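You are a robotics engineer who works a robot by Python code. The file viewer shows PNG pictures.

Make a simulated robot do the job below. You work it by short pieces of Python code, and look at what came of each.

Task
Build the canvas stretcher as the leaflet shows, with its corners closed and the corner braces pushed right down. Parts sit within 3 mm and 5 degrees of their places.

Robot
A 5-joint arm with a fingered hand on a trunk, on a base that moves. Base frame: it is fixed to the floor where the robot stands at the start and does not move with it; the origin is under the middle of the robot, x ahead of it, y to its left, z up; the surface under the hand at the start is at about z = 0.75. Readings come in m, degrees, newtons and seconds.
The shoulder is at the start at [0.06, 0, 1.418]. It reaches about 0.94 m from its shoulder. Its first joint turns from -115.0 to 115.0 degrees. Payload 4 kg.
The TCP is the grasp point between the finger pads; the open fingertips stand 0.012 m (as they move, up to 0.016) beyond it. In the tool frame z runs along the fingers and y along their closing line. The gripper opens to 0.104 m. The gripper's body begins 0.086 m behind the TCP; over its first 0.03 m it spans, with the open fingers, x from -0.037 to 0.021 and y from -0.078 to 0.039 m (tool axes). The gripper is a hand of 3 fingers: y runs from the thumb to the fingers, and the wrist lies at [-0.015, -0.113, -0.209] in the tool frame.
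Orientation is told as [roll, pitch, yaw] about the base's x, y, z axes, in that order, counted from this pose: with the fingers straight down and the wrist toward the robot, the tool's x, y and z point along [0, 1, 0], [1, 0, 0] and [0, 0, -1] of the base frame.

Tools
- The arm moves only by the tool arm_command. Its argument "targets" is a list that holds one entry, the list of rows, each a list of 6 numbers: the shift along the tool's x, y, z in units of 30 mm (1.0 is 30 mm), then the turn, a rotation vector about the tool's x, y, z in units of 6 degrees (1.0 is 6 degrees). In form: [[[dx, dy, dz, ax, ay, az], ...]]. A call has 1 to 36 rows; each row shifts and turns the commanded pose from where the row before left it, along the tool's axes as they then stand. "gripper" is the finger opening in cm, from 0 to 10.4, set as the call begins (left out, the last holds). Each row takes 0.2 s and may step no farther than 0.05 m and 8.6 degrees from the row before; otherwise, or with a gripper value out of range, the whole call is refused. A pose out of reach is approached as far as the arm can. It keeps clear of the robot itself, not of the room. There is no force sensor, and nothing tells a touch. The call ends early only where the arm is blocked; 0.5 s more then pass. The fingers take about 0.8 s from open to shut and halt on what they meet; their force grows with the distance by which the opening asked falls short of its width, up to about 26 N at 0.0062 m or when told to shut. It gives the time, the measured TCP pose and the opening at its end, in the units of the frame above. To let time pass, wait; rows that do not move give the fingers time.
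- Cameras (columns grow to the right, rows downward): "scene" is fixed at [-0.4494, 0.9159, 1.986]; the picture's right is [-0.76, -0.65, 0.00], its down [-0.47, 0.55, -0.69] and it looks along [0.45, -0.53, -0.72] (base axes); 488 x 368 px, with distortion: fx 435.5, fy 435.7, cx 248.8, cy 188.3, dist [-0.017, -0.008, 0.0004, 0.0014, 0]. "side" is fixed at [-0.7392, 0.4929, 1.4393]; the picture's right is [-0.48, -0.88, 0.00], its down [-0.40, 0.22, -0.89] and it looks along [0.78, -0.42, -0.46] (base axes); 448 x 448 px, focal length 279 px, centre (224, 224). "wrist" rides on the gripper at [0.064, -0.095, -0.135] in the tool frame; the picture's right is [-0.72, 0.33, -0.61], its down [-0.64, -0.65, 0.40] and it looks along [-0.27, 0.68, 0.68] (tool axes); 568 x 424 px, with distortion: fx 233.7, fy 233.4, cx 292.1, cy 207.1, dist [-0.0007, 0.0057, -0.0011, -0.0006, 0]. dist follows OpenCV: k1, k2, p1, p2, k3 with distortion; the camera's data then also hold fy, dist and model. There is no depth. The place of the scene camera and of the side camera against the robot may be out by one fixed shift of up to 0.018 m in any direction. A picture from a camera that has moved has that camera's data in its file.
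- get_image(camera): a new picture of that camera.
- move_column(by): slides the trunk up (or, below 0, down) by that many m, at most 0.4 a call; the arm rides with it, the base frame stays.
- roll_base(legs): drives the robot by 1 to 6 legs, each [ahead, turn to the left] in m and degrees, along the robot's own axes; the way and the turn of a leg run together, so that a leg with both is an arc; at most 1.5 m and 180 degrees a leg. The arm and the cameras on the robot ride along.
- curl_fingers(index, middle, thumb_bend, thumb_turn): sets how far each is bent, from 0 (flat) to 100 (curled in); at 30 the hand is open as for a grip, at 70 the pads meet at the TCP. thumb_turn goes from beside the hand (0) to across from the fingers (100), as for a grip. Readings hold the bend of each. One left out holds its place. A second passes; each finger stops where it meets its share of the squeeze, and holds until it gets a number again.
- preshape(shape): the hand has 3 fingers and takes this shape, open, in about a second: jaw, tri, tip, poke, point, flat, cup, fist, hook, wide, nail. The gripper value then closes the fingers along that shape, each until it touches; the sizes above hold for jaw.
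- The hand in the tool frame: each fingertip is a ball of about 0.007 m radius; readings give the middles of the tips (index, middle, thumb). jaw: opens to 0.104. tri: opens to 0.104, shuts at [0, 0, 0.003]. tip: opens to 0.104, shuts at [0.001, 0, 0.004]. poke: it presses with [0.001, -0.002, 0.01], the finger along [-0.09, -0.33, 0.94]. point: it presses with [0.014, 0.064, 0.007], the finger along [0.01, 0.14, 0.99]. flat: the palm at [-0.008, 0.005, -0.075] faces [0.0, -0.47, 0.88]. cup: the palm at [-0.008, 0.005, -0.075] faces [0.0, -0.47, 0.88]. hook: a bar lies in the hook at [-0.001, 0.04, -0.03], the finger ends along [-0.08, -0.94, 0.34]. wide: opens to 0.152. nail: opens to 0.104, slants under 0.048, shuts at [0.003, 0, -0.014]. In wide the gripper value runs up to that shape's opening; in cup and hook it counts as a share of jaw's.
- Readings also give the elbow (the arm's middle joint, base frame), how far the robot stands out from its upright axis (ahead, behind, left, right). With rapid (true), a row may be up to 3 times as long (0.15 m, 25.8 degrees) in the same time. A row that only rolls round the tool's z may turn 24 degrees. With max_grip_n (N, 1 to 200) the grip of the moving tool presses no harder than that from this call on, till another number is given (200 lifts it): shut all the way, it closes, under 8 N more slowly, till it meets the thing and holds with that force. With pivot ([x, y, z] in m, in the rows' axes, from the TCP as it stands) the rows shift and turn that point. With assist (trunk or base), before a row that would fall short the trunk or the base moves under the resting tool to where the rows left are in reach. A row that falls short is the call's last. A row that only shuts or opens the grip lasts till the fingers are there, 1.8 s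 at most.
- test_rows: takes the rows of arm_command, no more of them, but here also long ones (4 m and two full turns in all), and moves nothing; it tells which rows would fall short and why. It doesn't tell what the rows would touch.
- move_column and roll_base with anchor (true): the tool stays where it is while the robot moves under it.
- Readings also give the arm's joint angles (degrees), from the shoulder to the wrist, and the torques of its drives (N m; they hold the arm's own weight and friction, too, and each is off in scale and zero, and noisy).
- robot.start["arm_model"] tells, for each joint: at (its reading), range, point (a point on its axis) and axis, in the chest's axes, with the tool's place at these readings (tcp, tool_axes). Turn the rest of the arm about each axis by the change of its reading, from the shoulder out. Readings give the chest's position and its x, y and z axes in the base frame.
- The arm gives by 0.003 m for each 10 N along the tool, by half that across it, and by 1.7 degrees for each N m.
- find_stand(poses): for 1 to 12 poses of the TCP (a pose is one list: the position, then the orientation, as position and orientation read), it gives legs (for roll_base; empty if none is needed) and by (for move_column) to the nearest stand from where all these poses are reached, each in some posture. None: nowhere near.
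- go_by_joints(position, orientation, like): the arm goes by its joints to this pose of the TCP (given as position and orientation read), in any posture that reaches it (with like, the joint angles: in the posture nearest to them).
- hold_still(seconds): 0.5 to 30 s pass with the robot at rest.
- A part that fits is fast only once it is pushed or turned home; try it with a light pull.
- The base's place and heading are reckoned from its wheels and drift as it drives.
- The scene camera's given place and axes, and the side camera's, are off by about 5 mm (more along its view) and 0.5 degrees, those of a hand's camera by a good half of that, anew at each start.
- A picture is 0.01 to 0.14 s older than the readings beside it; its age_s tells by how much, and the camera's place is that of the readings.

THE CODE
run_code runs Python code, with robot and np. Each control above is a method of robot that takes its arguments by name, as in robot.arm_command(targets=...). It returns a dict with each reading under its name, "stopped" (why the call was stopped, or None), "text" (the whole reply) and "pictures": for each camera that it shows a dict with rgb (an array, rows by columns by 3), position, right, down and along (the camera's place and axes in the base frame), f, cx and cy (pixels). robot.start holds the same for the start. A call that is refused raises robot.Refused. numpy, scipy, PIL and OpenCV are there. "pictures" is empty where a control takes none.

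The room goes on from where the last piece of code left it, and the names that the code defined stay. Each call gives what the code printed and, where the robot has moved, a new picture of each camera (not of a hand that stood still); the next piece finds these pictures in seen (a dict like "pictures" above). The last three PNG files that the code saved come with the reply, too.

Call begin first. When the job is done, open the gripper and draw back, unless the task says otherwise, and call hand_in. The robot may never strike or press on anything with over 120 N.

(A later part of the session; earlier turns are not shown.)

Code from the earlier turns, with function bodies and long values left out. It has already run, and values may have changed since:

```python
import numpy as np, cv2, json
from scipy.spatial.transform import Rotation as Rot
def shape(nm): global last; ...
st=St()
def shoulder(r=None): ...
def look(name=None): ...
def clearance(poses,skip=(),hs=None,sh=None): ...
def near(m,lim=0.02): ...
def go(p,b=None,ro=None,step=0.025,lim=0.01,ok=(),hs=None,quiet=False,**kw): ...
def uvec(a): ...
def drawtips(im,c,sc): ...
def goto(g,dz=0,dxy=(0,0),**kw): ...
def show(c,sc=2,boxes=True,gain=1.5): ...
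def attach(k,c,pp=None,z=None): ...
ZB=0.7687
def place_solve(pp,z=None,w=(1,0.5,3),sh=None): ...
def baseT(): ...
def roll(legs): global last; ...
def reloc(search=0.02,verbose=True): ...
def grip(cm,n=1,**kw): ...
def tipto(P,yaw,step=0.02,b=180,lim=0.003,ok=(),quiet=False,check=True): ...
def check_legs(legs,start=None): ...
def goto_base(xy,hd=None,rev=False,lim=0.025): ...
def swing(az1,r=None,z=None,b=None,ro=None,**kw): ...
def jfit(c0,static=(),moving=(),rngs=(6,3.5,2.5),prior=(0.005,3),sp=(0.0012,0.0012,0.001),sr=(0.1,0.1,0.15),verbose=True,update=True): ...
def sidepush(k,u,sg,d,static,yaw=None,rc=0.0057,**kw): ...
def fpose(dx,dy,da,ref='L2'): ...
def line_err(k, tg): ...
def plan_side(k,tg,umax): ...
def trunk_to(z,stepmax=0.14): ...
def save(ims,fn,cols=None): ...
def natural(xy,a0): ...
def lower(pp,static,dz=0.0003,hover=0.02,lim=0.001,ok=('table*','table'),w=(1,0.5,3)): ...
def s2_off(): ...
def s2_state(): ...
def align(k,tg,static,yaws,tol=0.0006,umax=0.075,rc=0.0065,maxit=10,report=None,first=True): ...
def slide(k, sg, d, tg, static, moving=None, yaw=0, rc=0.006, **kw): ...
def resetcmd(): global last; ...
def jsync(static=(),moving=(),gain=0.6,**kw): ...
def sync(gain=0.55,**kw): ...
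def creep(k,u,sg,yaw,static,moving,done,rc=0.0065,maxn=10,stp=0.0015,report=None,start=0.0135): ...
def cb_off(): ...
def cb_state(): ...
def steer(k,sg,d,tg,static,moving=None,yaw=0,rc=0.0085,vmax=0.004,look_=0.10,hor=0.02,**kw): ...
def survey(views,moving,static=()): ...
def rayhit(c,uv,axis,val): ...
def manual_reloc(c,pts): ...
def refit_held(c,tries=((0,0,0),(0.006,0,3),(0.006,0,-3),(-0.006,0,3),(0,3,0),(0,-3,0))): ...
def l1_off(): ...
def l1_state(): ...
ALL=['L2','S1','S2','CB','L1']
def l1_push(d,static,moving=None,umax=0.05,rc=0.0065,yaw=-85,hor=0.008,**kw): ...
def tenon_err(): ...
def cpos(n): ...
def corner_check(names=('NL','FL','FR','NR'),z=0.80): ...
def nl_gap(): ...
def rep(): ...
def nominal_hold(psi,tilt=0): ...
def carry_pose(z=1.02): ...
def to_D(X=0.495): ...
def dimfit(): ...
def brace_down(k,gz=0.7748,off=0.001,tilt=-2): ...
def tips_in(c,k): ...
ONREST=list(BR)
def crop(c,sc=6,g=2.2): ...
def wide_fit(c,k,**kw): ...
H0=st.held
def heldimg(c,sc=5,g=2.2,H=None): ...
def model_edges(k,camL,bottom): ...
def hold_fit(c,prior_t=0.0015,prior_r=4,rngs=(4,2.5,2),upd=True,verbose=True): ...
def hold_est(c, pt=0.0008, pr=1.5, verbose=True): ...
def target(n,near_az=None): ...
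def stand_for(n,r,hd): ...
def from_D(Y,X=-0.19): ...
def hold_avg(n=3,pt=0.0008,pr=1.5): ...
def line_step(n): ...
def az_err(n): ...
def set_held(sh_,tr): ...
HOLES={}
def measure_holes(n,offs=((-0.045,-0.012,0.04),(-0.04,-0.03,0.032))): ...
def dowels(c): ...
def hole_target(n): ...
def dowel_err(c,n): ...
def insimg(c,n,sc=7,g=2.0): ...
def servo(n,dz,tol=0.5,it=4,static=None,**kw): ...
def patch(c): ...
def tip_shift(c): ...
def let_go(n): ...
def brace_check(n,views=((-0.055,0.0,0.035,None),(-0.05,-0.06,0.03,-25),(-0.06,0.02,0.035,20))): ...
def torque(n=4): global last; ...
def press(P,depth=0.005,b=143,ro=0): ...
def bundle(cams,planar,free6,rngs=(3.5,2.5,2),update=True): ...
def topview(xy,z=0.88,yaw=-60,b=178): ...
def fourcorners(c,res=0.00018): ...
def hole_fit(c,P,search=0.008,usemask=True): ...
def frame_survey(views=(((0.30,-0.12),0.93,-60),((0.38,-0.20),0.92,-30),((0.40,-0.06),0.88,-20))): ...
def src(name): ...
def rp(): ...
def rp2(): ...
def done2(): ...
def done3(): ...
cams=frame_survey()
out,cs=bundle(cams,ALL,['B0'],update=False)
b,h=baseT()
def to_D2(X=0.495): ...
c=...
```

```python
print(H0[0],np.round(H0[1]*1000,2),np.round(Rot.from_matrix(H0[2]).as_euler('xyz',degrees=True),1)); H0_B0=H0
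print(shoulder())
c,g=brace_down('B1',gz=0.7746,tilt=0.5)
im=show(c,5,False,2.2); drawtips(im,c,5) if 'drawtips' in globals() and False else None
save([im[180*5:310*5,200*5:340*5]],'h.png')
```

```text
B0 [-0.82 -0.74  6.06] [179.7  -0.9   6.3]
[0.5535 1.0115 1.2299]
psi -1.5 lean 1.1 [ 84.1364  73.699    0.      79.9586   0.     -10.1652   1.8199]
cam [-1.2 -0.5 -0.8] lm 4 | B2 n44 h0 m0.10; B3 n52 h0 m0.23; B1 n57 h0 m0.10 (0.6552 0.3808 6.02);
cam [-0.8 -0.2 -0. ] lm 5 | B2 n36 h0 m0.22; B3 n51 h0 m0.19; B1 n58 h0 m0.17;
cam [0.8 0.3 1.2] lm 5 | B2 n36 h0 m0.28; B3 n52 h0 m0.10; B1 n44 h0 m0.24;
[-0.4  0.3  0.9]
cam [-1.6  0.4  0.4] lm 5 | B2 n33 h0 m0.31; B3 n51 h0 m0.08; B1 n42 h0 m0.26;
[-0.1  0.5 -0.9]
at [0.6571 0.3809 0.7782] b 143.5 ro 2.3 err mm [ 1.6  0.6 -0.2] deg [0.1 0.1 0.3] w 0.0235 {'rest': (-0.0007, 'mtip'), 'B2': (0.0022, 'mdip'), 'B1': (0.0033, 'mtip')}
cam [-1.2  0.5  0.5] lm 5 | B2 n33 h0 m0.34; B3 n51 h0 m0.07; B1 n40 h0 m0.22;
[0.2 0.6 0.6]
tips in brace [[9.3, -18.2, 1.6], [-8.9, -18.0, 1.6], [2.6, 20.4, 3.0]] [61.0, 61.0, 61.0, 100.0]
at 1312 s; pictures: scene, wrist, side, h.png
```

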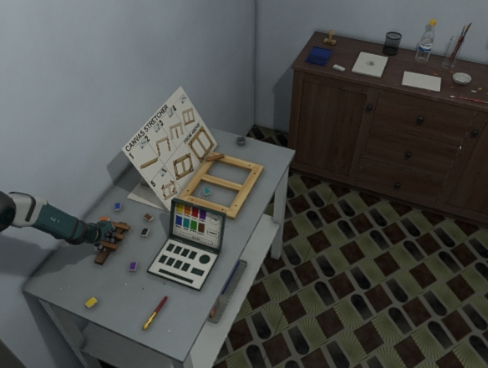

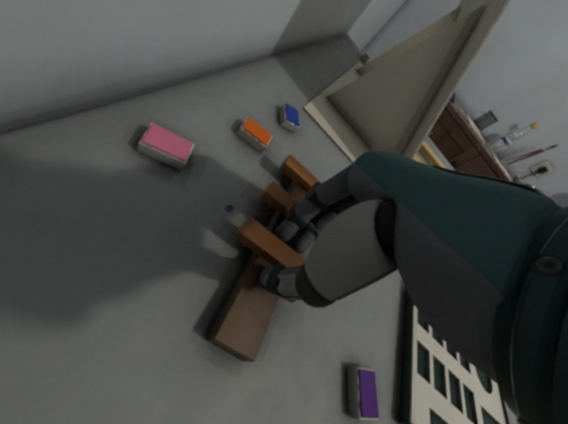

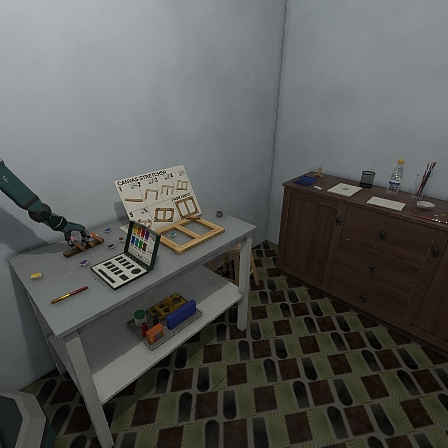

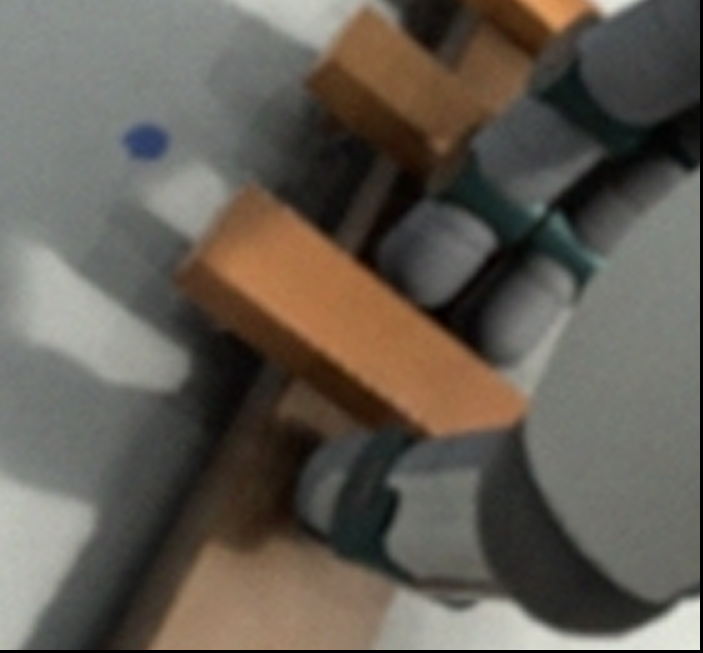

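```python
k='B1'
r=grip(0.5,max_grip_n=10); last=robot.hold_still(seconds=0.6); print(last['gripper_width'],last['bend'])
c=jsync(['B2','B3'],rngs=(4,2.5,2))
F=wide_fit(c,k); attach(k,c); H0=st.held; tips_in(c,k)
print(np.round(H0[1]*1000,2),np.round(Rot.from_matrix(H0[2]).as_euler('xyz',degrees=True),1))
save([heldimg(c,6)],'h.png')
```

```text
0.0133 [65.0, 65.0, 65.0, 100.0]
cam [-0.9  0.6  0.4] lm 5 | B2 n34 h0 m0.29; B3 n55 h0 m0.10;
B1 [0.6558 0.3811 0.7727] ang 2.46 tilt [-0.  0.] n 50 0 med 0.18 sd [0.14 0.23 0.01 0.   0.   0.5 ]
tips in brace [[8.2, -12.7, 1.8], [-8.7, -13.3, 1.7], [0.6, 12.6, 5.1]] [65.0, 65.0, 65.0, 100.0]
[-2.02  0.44  5.88] [179.4  -1.3   3.7]
at 1313 s; pictures: scene, wrist, side, h.png
```

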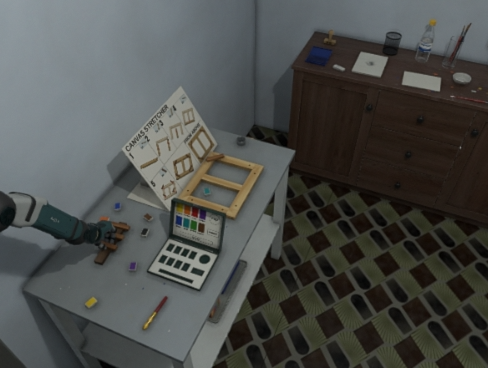

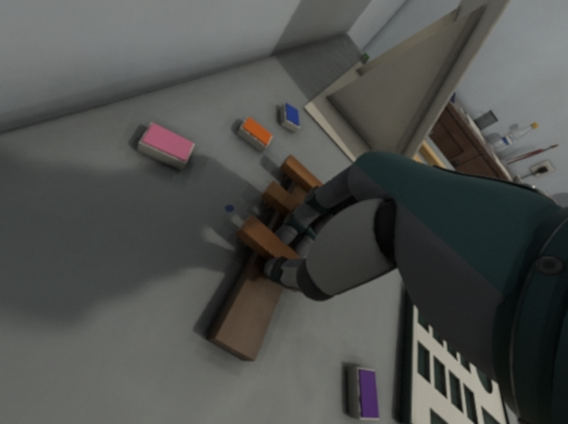

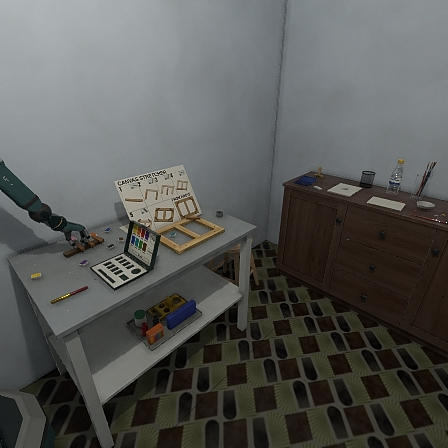

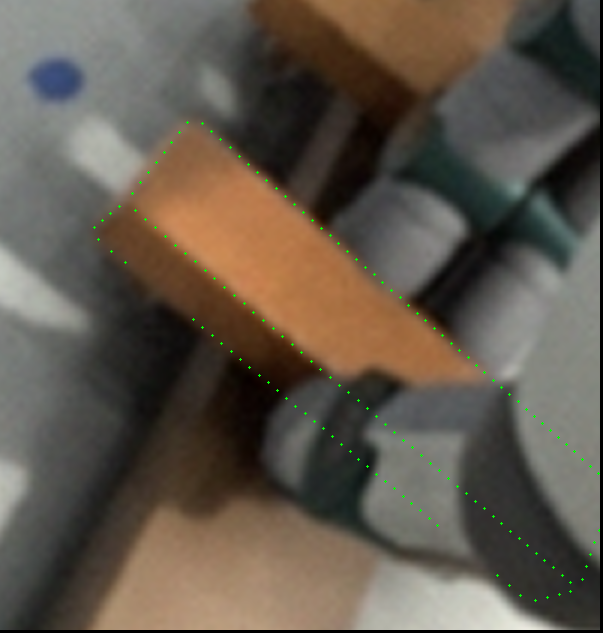

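```python
print(last['fingertips'])
ONREST.remove(k)
p0=st.cmd[0].copy()
go(p0+[0,0,0.012],step=0.004,lim=-0.02,quiet=True); c=jsync(['B2','B3'],rngs=(4,2.5,2)); hold_est(c); i1=heldimg(c,6); print(last['fingertips'])
go(p0+[0,0,0.04],step=0.008,lim=-0.02,quiet=True); c=jsync(['B2','B3'],rngs=(4,2.5,2)); hold_est(c); i2=heldimg(c,6)
save([i1,i2],'h.png')
```

```text
[[0.0054, 0.0136, 0.0041], [-0.0115, 0.0131, 0.0038], [-0.0005, -0.0121, 0.0009]]
cam [-2.  -0.8  0.6] lm 5 | B2 n37 h0 m0.36; B3 n52 h0 m0.11;
held vs first: shift [1.03 0.71 0.69] turn [0.8 0.1 0.4] n 51 med 0.24 sd [0.28 0.59 0.89 0.76 1.19 0.86] w 0.0133
[[0.0066, 0.0132, 0.0036], [-0.0115, 0.0131, 0.0038], [-0.0007, -0.0135, 0.0029]]
cam [-1.8  0.5  0.4] lm 5 | B2 n48 h0 m0.36; B3 n60 h0 m0.27;
held vs first: shift [0.9  0.44 0.65] turn [-0.4  1.1  1.4] n 50 med 0.18 sd [0.3  0.55 0.88 0.75 1.56 1.06] w 0.0137
at 1316 s; pictures: scene, wrist, side, h.png
```

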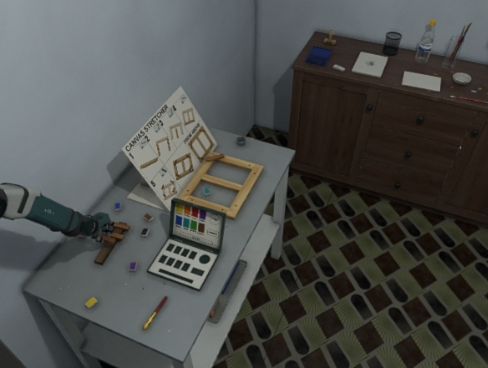

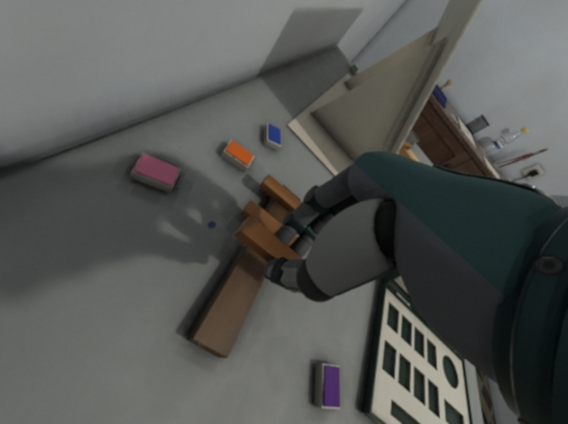

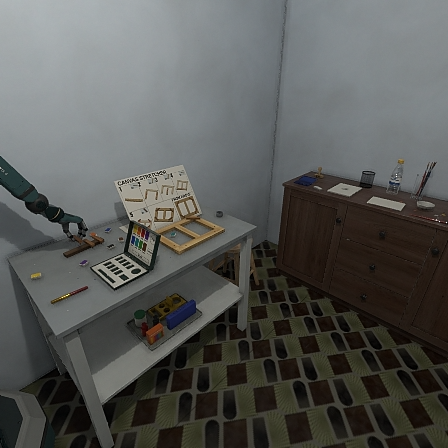

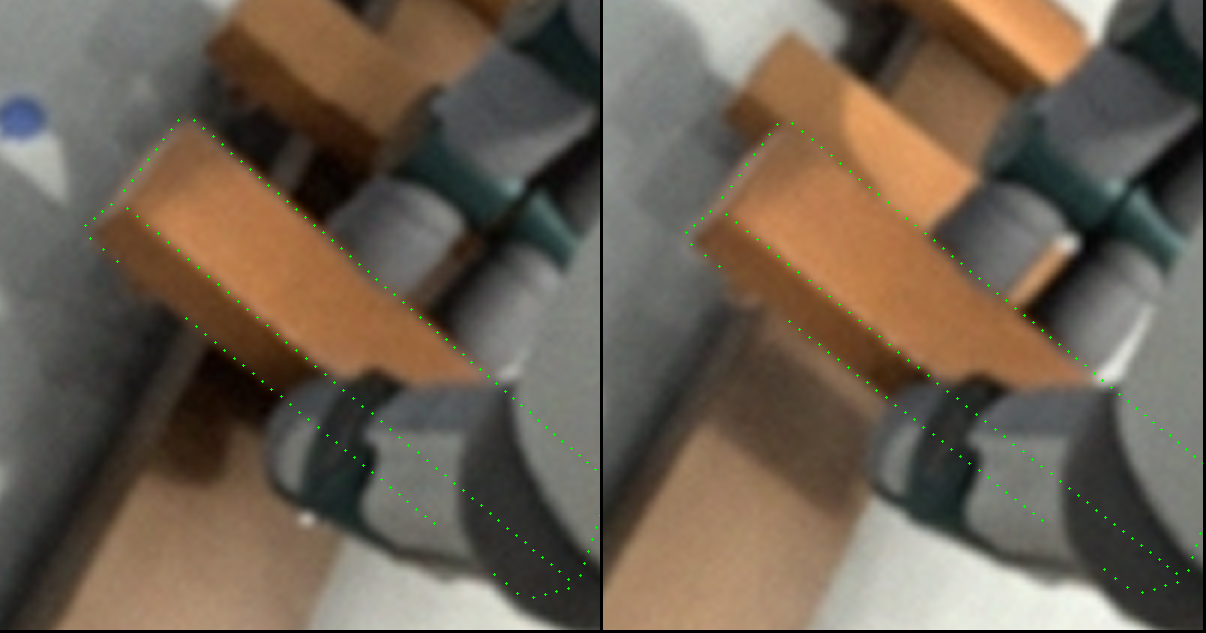

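```python
go([0.64,0.52,0.84],quiet=True)
c=hold_avg(4); save([heldimg(c,7)],'h.png')
for n in('NL','NR','FL'):
    t=target(n); print(n,'az %.1f b %.1f'%(t[3],t[4]),'W',np.round(t[2],3),[np.round(stand_for(n,r,0),3) for r in(0.42,0.45,0.55,0.65)])
```

```text
held: shift [0.43 0.59 0.21] turn [-0.92  1.97  0.46] scatter [0.01 0.03 0.06] w 0.013
NL az -36.9 b 144.2 W [0.244 0.105 0.99 ] [array([-0.152,  0.358]), array([-0.176,  0.376]), array([-0.256,  0.436]), array([-0.335,  0.496])]
NR az 54.2 b 144.2 W [ 0.295 -0.272  0.99 ] [array([-0.011, -0.612]), array([-0.028, -0.637]), array([-0.087, -0.718]), array([-0.145, -0.799])]
FL az 53.9 b 144.2 W [ 0.458 -0.044  0.99 ] [array([ 0.15 , -0.384]), array([ 0.133, -0.408]), array([ 0.074, -0.489]), array([ 0.015, -0.569])]
at 1317 s; pictures: scene, wrist, side, h.png
```

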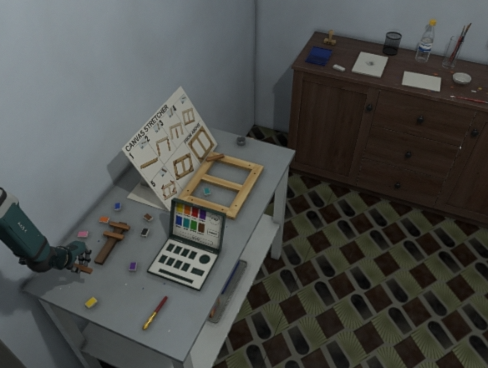

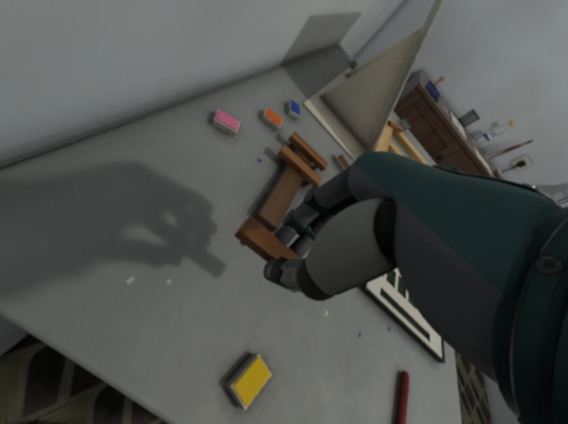

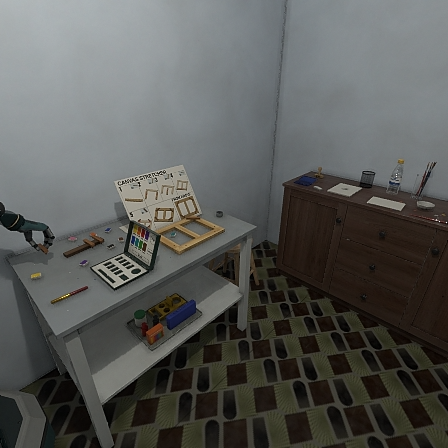

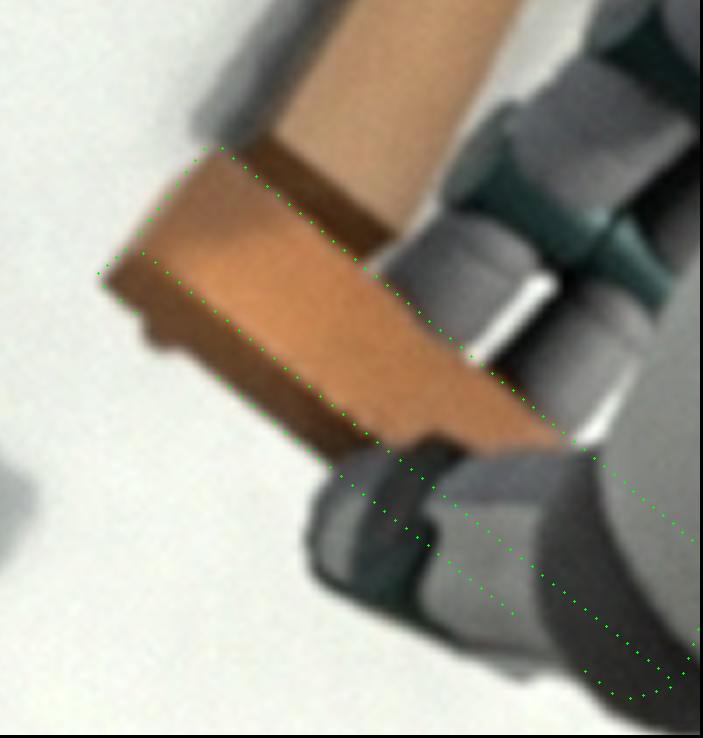

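```python
set_held([0.6,0.55,0.4],[-0.6,0.8,1.2])
n='NL'; b=stand_for(n,0.43,0); print(b,target(n)[3])
from_D(b[1])
c=reloc(0.045); print(c['n'],c.get('rms')); resetcmd()
print(baseT(),line_step(n),az_err(n))
save([show(c,2)],'v.png')
```

```text
[-0.1456  0.3831] -39.32689432799629
plan [[0.0, -1.296], [-0.684, 0.0]] ({'base-wall': 0.047}, array([-0.19,  1.  ]), np.float64(0.8))
base [0.493 1.009] 0.8
base [-0.185  1.   ] 1.0
reset None [0.1 0.1 0. ] [0. 0. 0.]
w 0.0128
plan [[0.0, -91.397], [0.617, 0.0], [0.0, 90.405]] ({}, array([-0.19 ,  0.383]), np.float64(0.0))
base [-0.186  1.   ] -90.2
base [-0.19   0.387] -90.8
base [-0.19   0.387] -1.1
reset None [ 0.1 -0.2  0.4] [ 0.   0.  -0.1]
w 0.0115
reloc [14.7 11.3 -0.3] [-0.07 -0.04  1.18] 10 0.12
reloc [ 0.2 -0.2 -0.3] [-0.04 -0.03  0.05] 12 0.11
12 0.10587357354562173
reset None [-1.3  0.8  0.4] [0. 0. 0.]
(array([-0.1751,  0.3871]), np.float64(0.11297447205408595)) 0.02440015399464231 (np.float64(1.9489912242947298), np.float64(0.45577037636406076))
at 1348 s; pictures: scene, wrist, side, v.png
```

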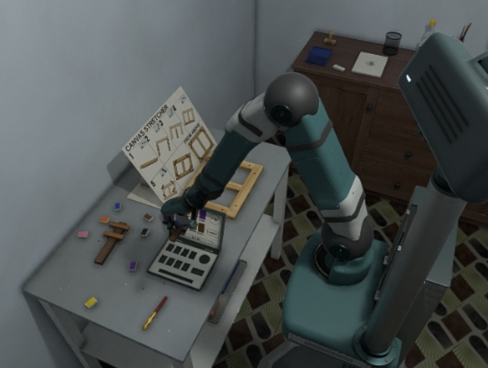

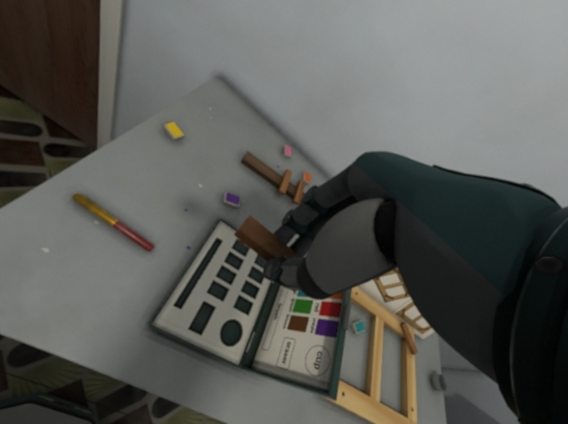

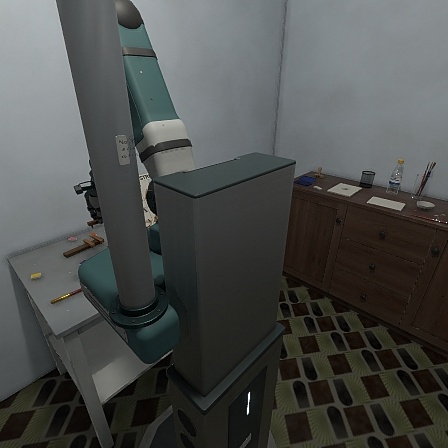

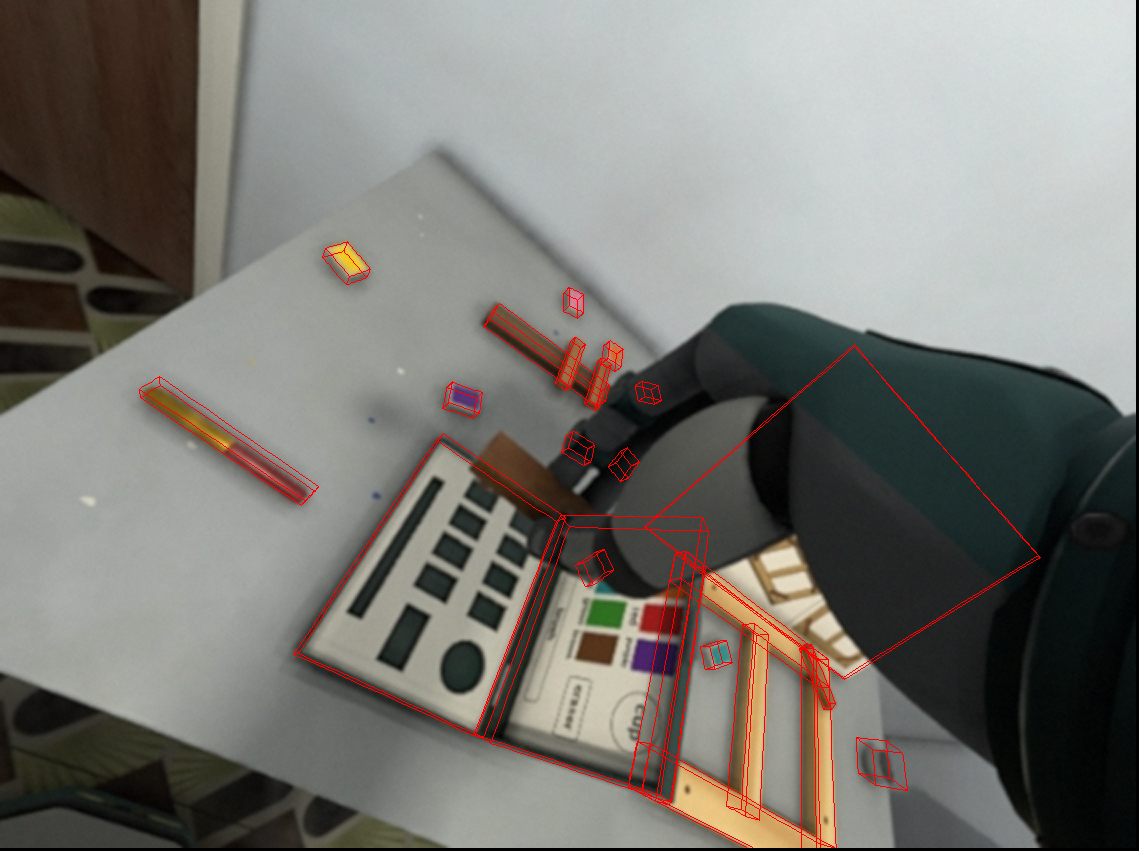

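```python
Hs=st.held
c=look(); hold_fit(c,0.0008,1.0,(4,2.5,2),False); i1=heldimg(c,7)
roll([(line_step(n),0)]); c=reloc(0.01); resetcmd(); print(az_err(n),last['gripper_width'])
t=target(n); g=place_solve(t[5],ZB+0.005,(1,1,2)); print(g['b'],g['ro'],g['az'],g['err'],g['q'])
for dz in(0,0.02,0.05,0.1,0.15):
    print(dz,near(clearance([(g['p']+[0,0,dz],g['R'])]),0.035))
for ox,oy,dz in((-0.045,-0.012,0.04),(-0.06,-0.012,0.035)):
    d=ox*uvec(t[3]+90)+oy*uvec(t[3]); print(ox,oy,near(clearance([(g['p']+d+[0,0,dz],g['R'])]),0.035))
save([i1],'h.png')
```

```text
held vs first: shift [ 0.51 -0.25 -0.24] turn [1.  2.2 1.1] n 50 med 0.22 sd [0.53 0.24 0.91 0.8  1.15 0.74] w 0.0115
base [-0.149  0.388] 0.2
reloc [ 1.6 -0.9  0. ] [-0.09  0.   -0.05] 14 0.13
reloc [0.1 0.1 0. ] [-0.1   0.03 -0.  ] 14 0.09
reset None [-0.7  1.   0.6] [ 0.  -0.   0.1]
(np.float64(-0.2316393359695894), np.float64(0.4346483932048786)) 0.0115
144.01832641884167 3.550317254242386 -39.498228769526726 [-0.0103  0.1103 -0.0185] [ 39.6556  66.7322   0.     101.6401   0.     -24.354    3.5503]
0 {'L1': (-0.0001, 'mtip'), 'L1*': (0.0, 'held'), 'S2*': (-0.0, 'held'), 'S2': (0.0005, 'itip'), 'lid': (0.0158, 'cam'), 'table': (0.0173, 'mtip'), 'table*': (0.0182, 'held')}
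0.02 {'L1': (0.0193, 'mtip'), 'L1*': (0.02, 'held'), 'S2': (0.02, 'itip'), 'S2*': (0.02, 'held'), 'lid': (0.0338, 'cam')}
0.05 {}
0.1 {}
0.15 {}
-0.045 -0.012 {}
-0.06 -0.012 {'L1': (0.0348, 'itip')}
at 1350 s; pictures: scene, wrist, side, h.png
```

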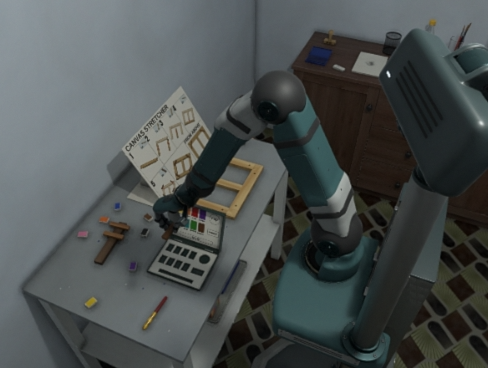

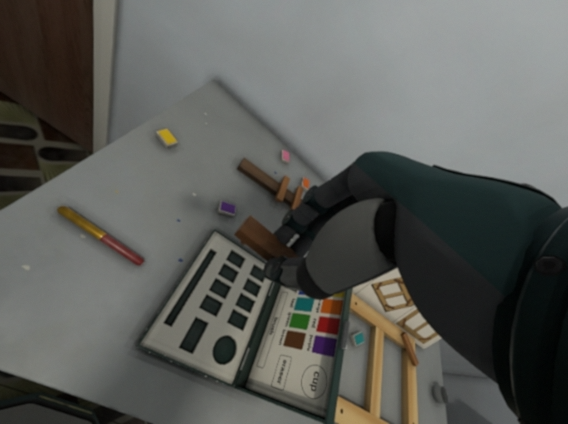

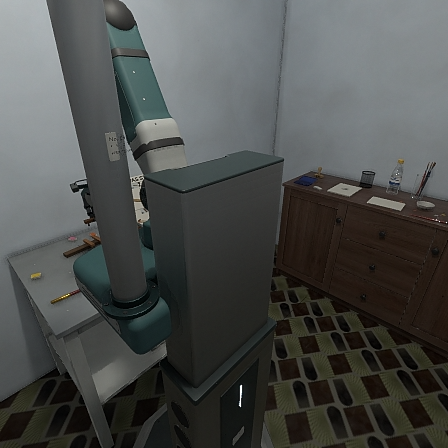

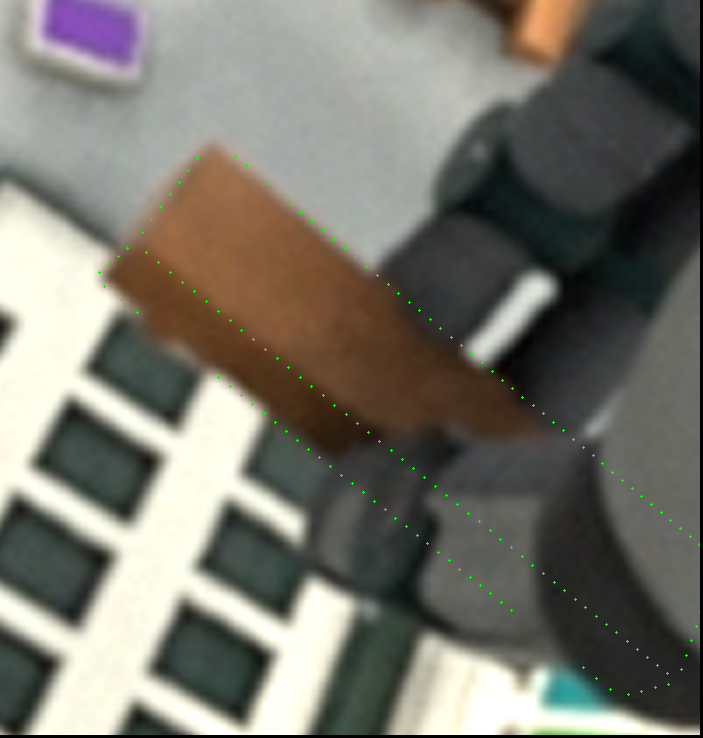

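```python
swing(-42,0.55,1.02,144,3,quiet=True)
d=-0.045*uvec(t[3]+90)-0.012*uvec(t[3])
goto(g,0.10,d[:2],quiet=True); c=jsync(['CB'],['L1','S2','L2','S1'],update=False)
c=measure_holes(n,((-0.045,-0.012,0.04),(-0.06,-0.012,0.035),(-0.035,-0.045,0.04)))
print(HOLES[n]); hold_fit(c,0.0008,1.0,(3,2,2),False)
save([show(c,2)],'v.png'); save([heldimg(c,7)],'h.png')
```

```text
cam [-0.9 -0.6 -0.8] lm 27 | CB n74 h0 m0.15; L1 n54 h1 m0.23 (0.3253 -0.0599 -89.15); S2 n118 h2 m0.13 (0.4257 0.0727 -179.39); L2 n144 h1 m0.21 (0.5290 -0.0578 90.66); S1 n37 h0 m0.14 (0.4105 -0.1894 0.02);
cam [ 0.4 -0.5  0. ] lm 16 | L2 n140 h1 m0.30; S1 n43 h0 m0.33; S2 n117 h2 m0.12; CB n71 h0 m0.20; L1 n36 h1 m0.79;
L1 S2 holes [0.3239 0.0342] [0.3615 0.0721] d [-38.02 -37.49] dist 53.40
cam [-1.   0.5  0. ] lm 14 | L2 n143 h1 m0.32; S1 n56 h0 m0.27; S2 n117 h2 m0.15; CB n80 h0 m0.19; L1 n54 h1 m0.40;
L1 S2 holes [0.3239 0.0342] [0.3615 0.0721] d [-38.08 -37.46] dist 53.41
cam [-1.7  0.5  0.4] lm 17 | L2 n144 h1 m0.28; S1 n47 h0 m0.40; S2 n118 h2 m0.10; CB n72 h0 m0.15; L1 n33 h0 m0.43;
hole missing
vs model [[0.06, -0.06], [0.04, -0.05]]
[[0.3239 0.0342 0.7687]
 [0.3615 0.0721 0.7687]]
held vs first: shift [0.24 0.15 0.2 ] turn [2.9 1.8 0.8] n 51 med 0.14 sd [0.29 0.39 0.68 0.77 1.04 0.72] w 0.0118
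at 1358 s; pictures: scene, wrist, side, v.png, h.png
```

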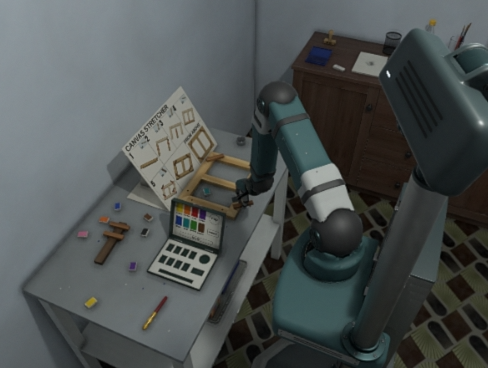

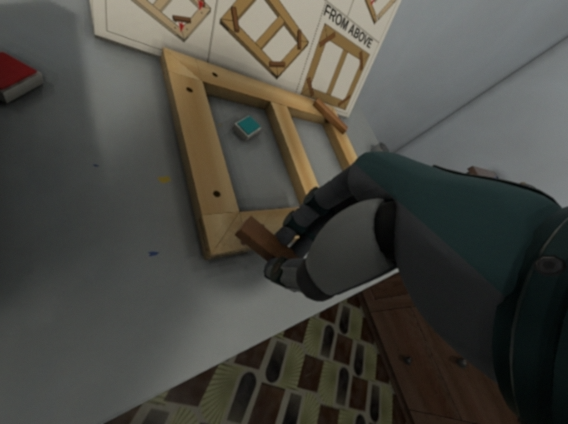

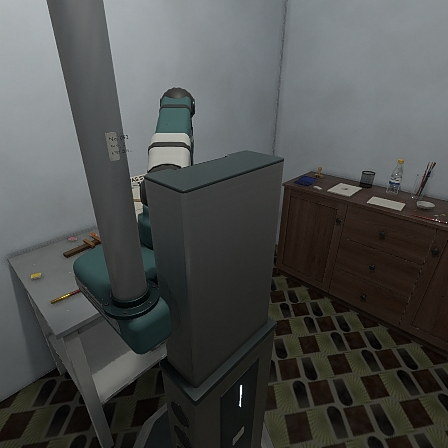

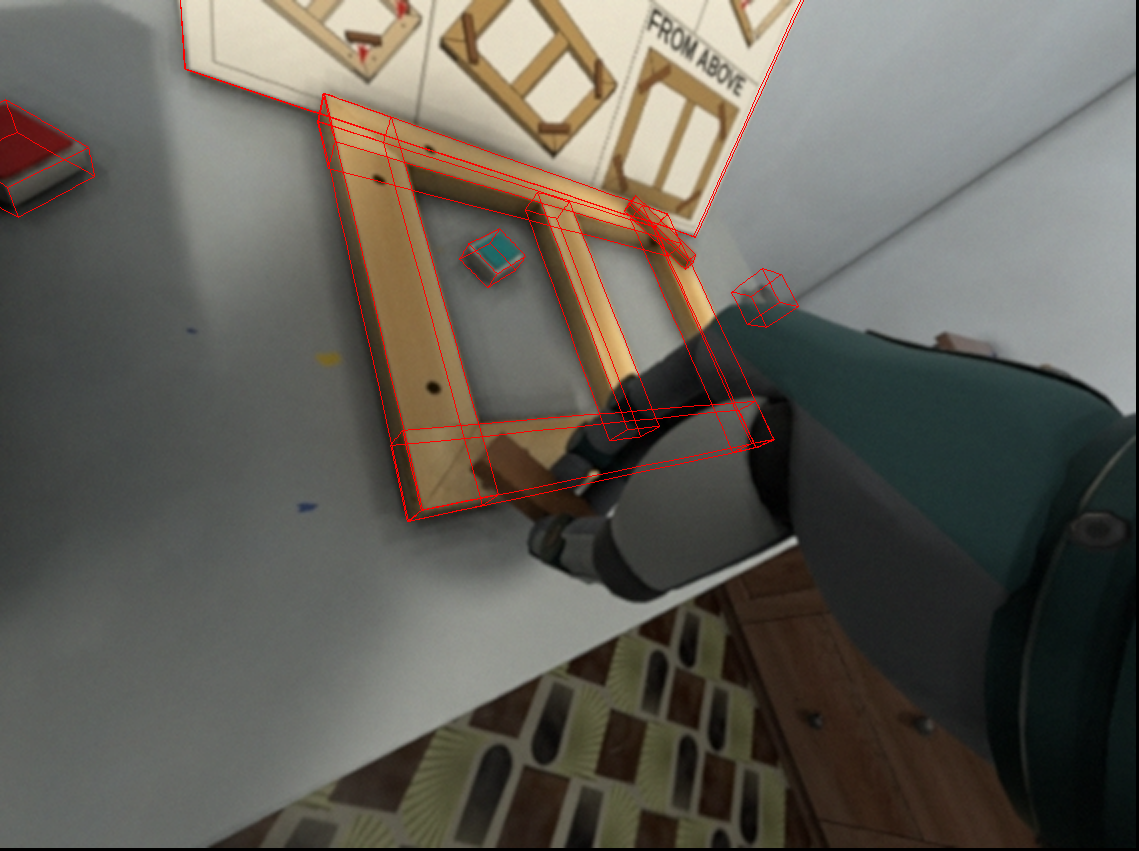

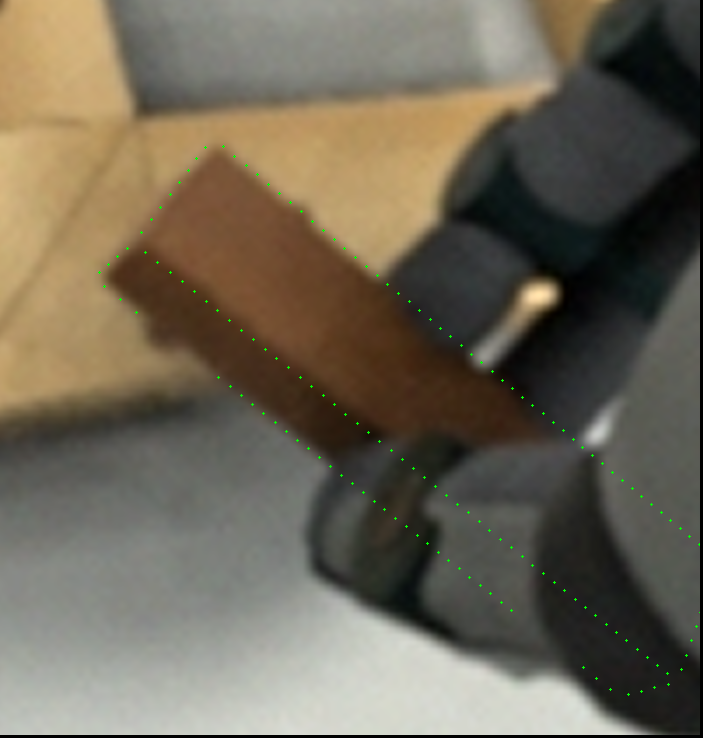

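```python
set_held([0.45,0.3,0.3],[0.5,1.0,1.2])
g=place_solve(hole_target(n),ZB+0.005,(1,1,2)); print(g['err'])
goto(g,0.04,quiet=True,lim=0.004); c=jsync(ALL,verbose=False)
c=servo(n,0.024); i1=insimg(c,n); hold_fit(c,0.0008,1.0,(3,2,2),False)
c=servo(n,0.018); i2=insimg(c,n); hold_fit(c,0.0008,1.0,(3,2,2),False); print(tip_shift(c))
save([i1,i2],'h.png')
```

```text
[-0.0166  0.1792 -0.0313]
dowel tips - holes mm [[0.3, 1.1, 9.0], [0.1, 0.8, 9.1]]
dowel tips - holes mm [[-0.5, 0.5, 9.9], [-0.8, 0.3, 10.0]]
dowel tips - holes mm [[-0.2, -0.3, 10.0], [-0.5, -0.5, 10.1]]
held vs first: shift [-0.01 -0.02  0.04] turn [4.4 2.2 1.8] n 50 med 0.13 sd [0.32 0.39 0.69 0.77 1.12 0.79] w 0.0129
dowel tips - holes mm [[-0.1, -0.5, 4.7], [-0.4, -0.7, 4.8]]
dowel tips - holes mm [[-0.3, -0.3, 3.6], [-0.6, -0.5, 3.7]]
held vs first: shift [-0.12 -0.09  0.03] turn [4.3 2.2 2. ] n 49 med 0.17 sd [0.33 0.42 0.71 0.82 1.16 0.85] w 0.0129
[0.42 0.25]
at 1363 s; pictures: scene, wrist, side, h.png
```

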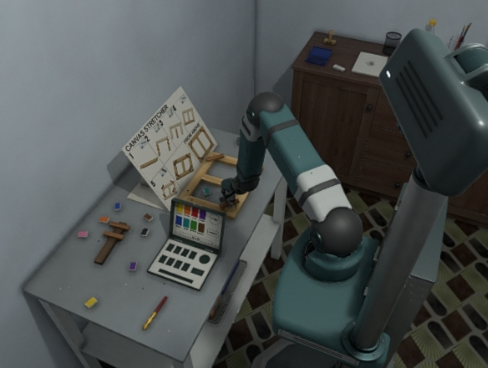

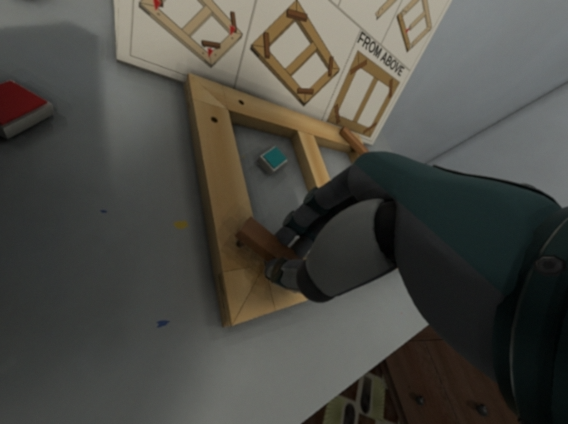

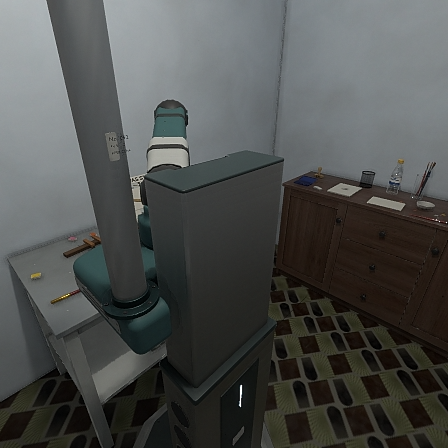

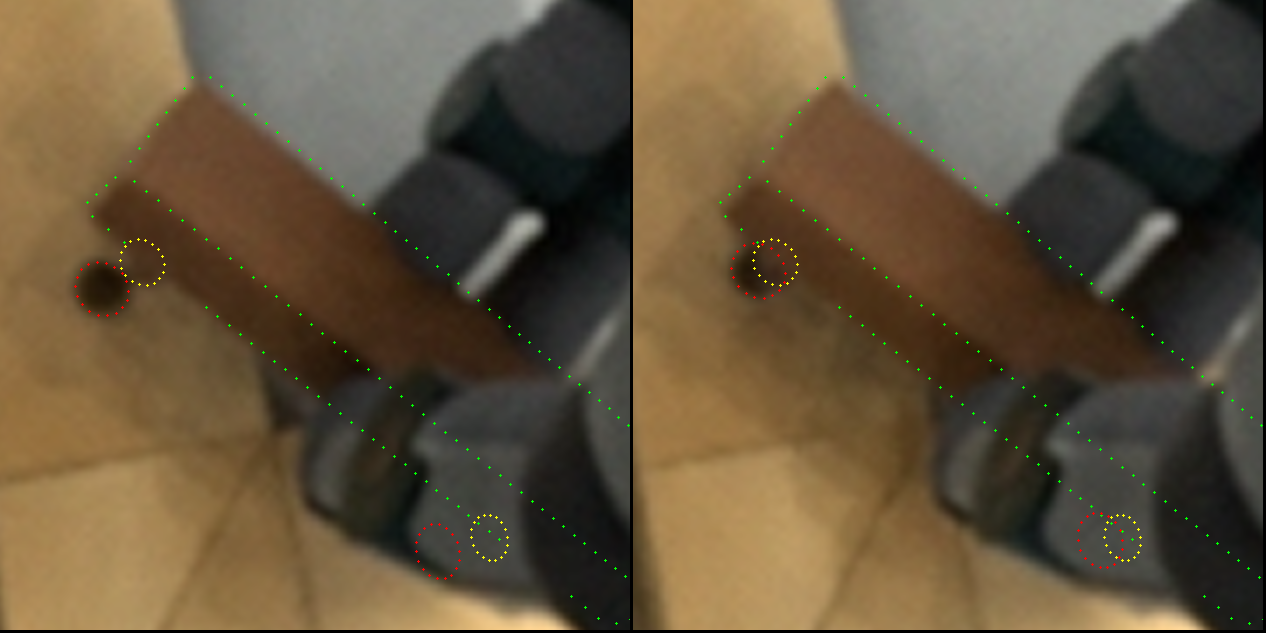

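```python
set_held([0.2,0.1,0.2],[0.8,1.0,1.4])
c=servo(n,0.017,tol=0.35); base_ts=tip_shift(c); print(base_ts); ims=[insimg(c,n)]
def step_down(n,dzs,base_ts,lim=0.8):
    ims=[]
    for dz in dzs:
        g=place_solve(hole_target(n),ZB+0.005+dz,(1,1,2)); goto(g,0,step=0.002,lim=-0.03,quiet=True)
        c=jsync(ALL,gain=0.4,verbose=False); e=dowel_err(c,n); ts=tip_shift(c); print('  dz %.1f'%(dz*1000),'shift',ts,'w',last['gripper_width']); ims.append(insimg(c,n))
        if np.abs(ts-base_ts).max()>lim: print('  brace moved in the grip'); break
    return c,ims
c,im2=step_down(n,(0.015,0.0135,0.012),base_ts)
save(ims+im2,'h.png',2)
```

```text
dowel tips - holes mm [[0.5, 0.7, 2.7], [0.3, 0.4, 2.7]]
dowel tips - holes mm [[0.7, -0.3, 3.4], [0.5, -0.6, 3.4]]
dowel tips - holes mm [[-0.7, -0.2, 3.1], [-0.8, -0.5, 3.1]]
dowel tips - holes mm [[0.1, 1.3, 3.1], [-0.1, 0.9, 3.0]]
[-0.74  1.42]
dowel tips - holes mm [[-1.2, 0.2, 1.7], [-1.4, -0.1, 1.7]]
  dz 15.0 shift [-0.85  1.26] w 0.0126
dowel tips - holes mm [[-0.4, 0.7, -0.7], [-0.6, 0.4, -0.7]]
  dz 13.5 shift [-1.2   1.08] w 0.0126
dowel tips - holes mm [[0.1, -0.4, -2.6], [-0.0, -0.7, -2.7]]
  dz 12.0 shift [-1.19  0.97] w 0.012
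at 1366 s; pictures: scene, wrist, side, h.png
```

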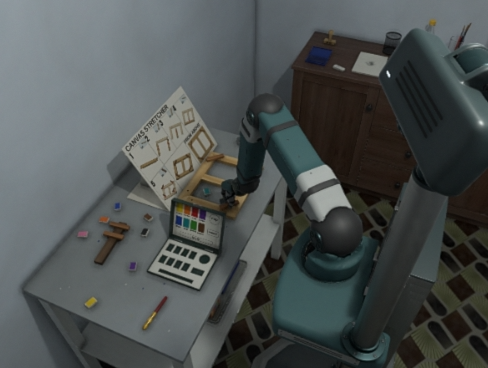

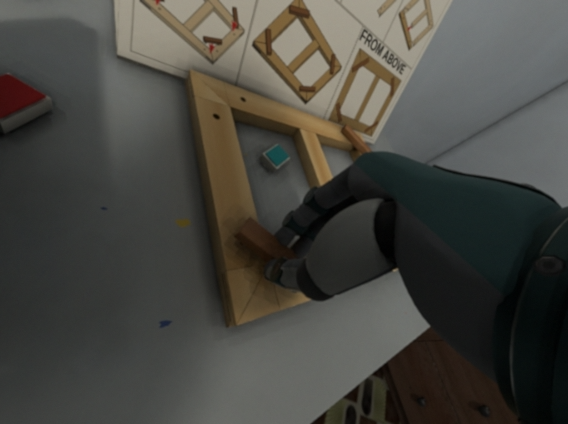

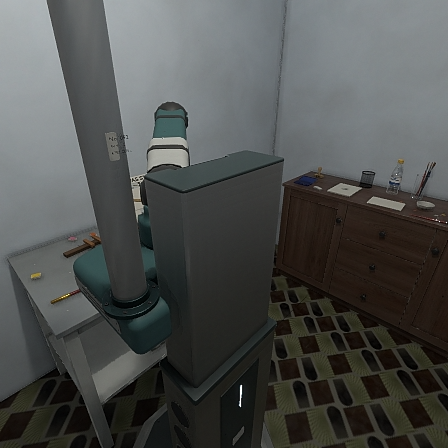

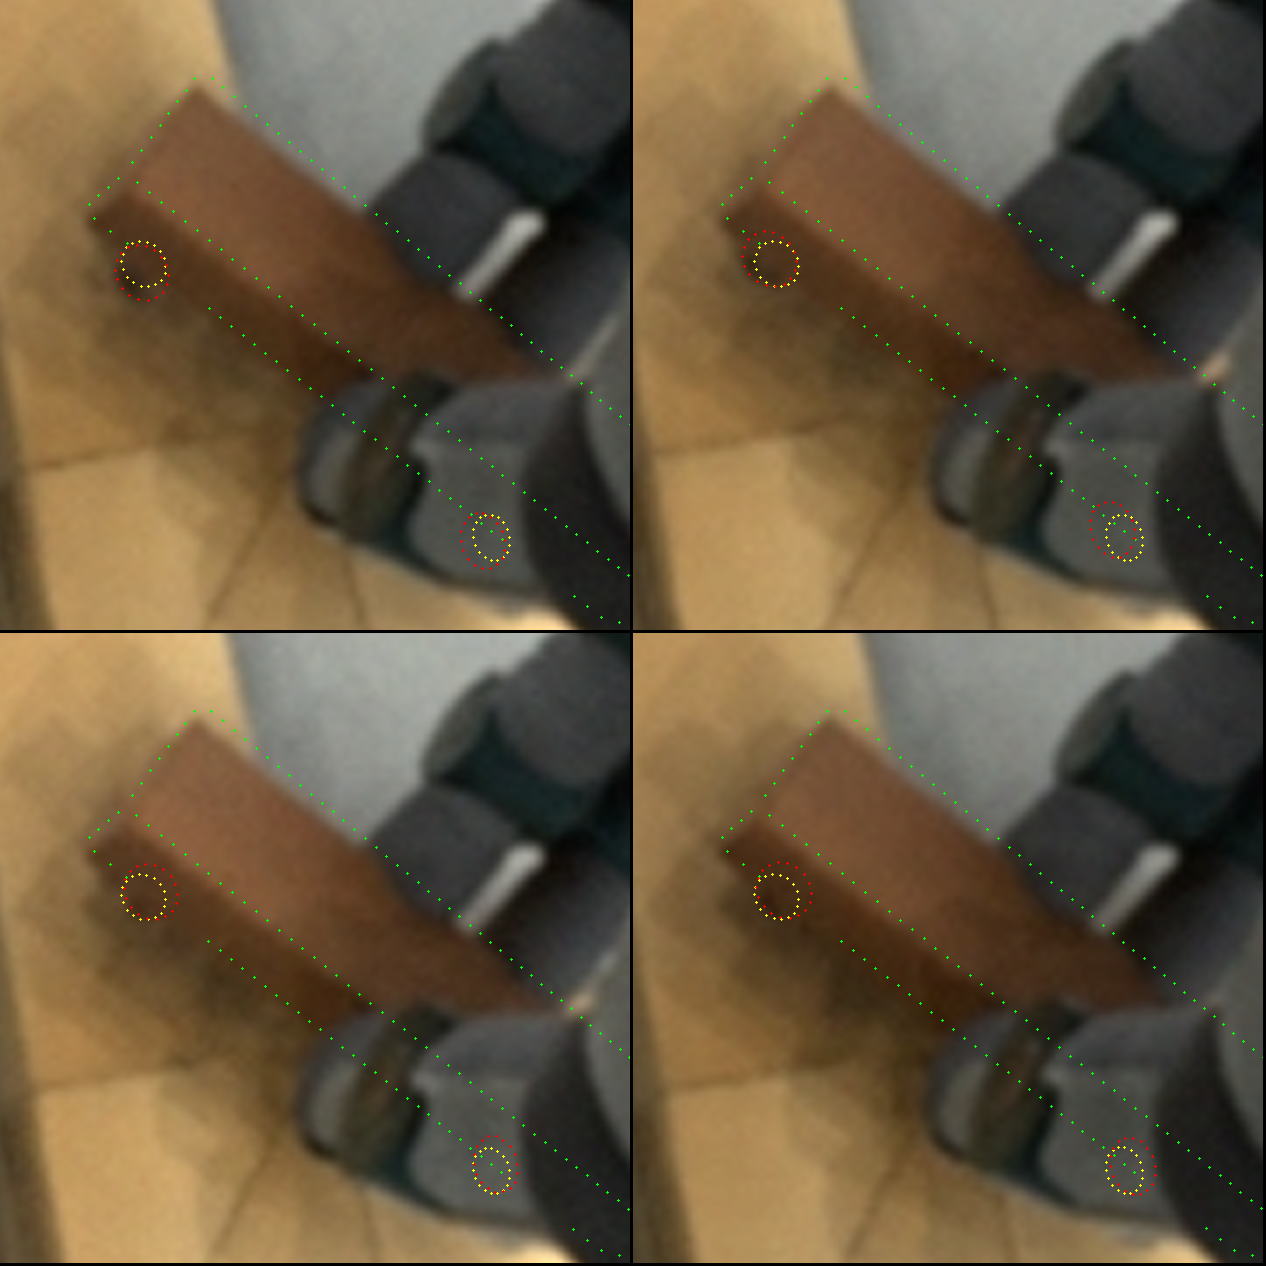

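```python
base_ts=tip_shift(c)
c,im2=step_down(n,(0.010,0.008,0.006,0.004),base_ts)
save(im2,'h.png',2)
c=jfit(look(),['CB','L2'],['L1','S2'],update=False)
```

```text
dowel tips - holes mm [[1.1, -0.1, -3.6], [1.0, -0.4, -3.6]]
  dz 10.0 shift [-1.17  1.16] w 0.0115
dowel tips - holes mm [[0.9, -0.3, -5.9], [0.8, -0.6, -6.0]]
  dz 8.0 shift [-1.08  1.15] w 0.0115
dowel tips - holes mm [[0.7, -0.5, -8.2], [0.6, -0.9, -8.2]]
  dz 6.0 shift [-1.06  1.14] w 0.0115
dowel tips - holes mm [[0.6, -0.6, -10.5], [0.5, -0.9, -10.5]]
  dz 4.0 shift [-1.27  1.1 ] w 0.0115
cam [-0.   0.4 -0.4] lm 20 | CB n38 h0 m0.22; L2 n142 h1 m0.30; L1 n18 h0 m0.10 (0.3244 -0.0586 -89.49); S2 n107 h1 m0.08 (0.4258 0.0732 -179.69);
at 1369 s; pictures: scene, wrist, side, h.png
```

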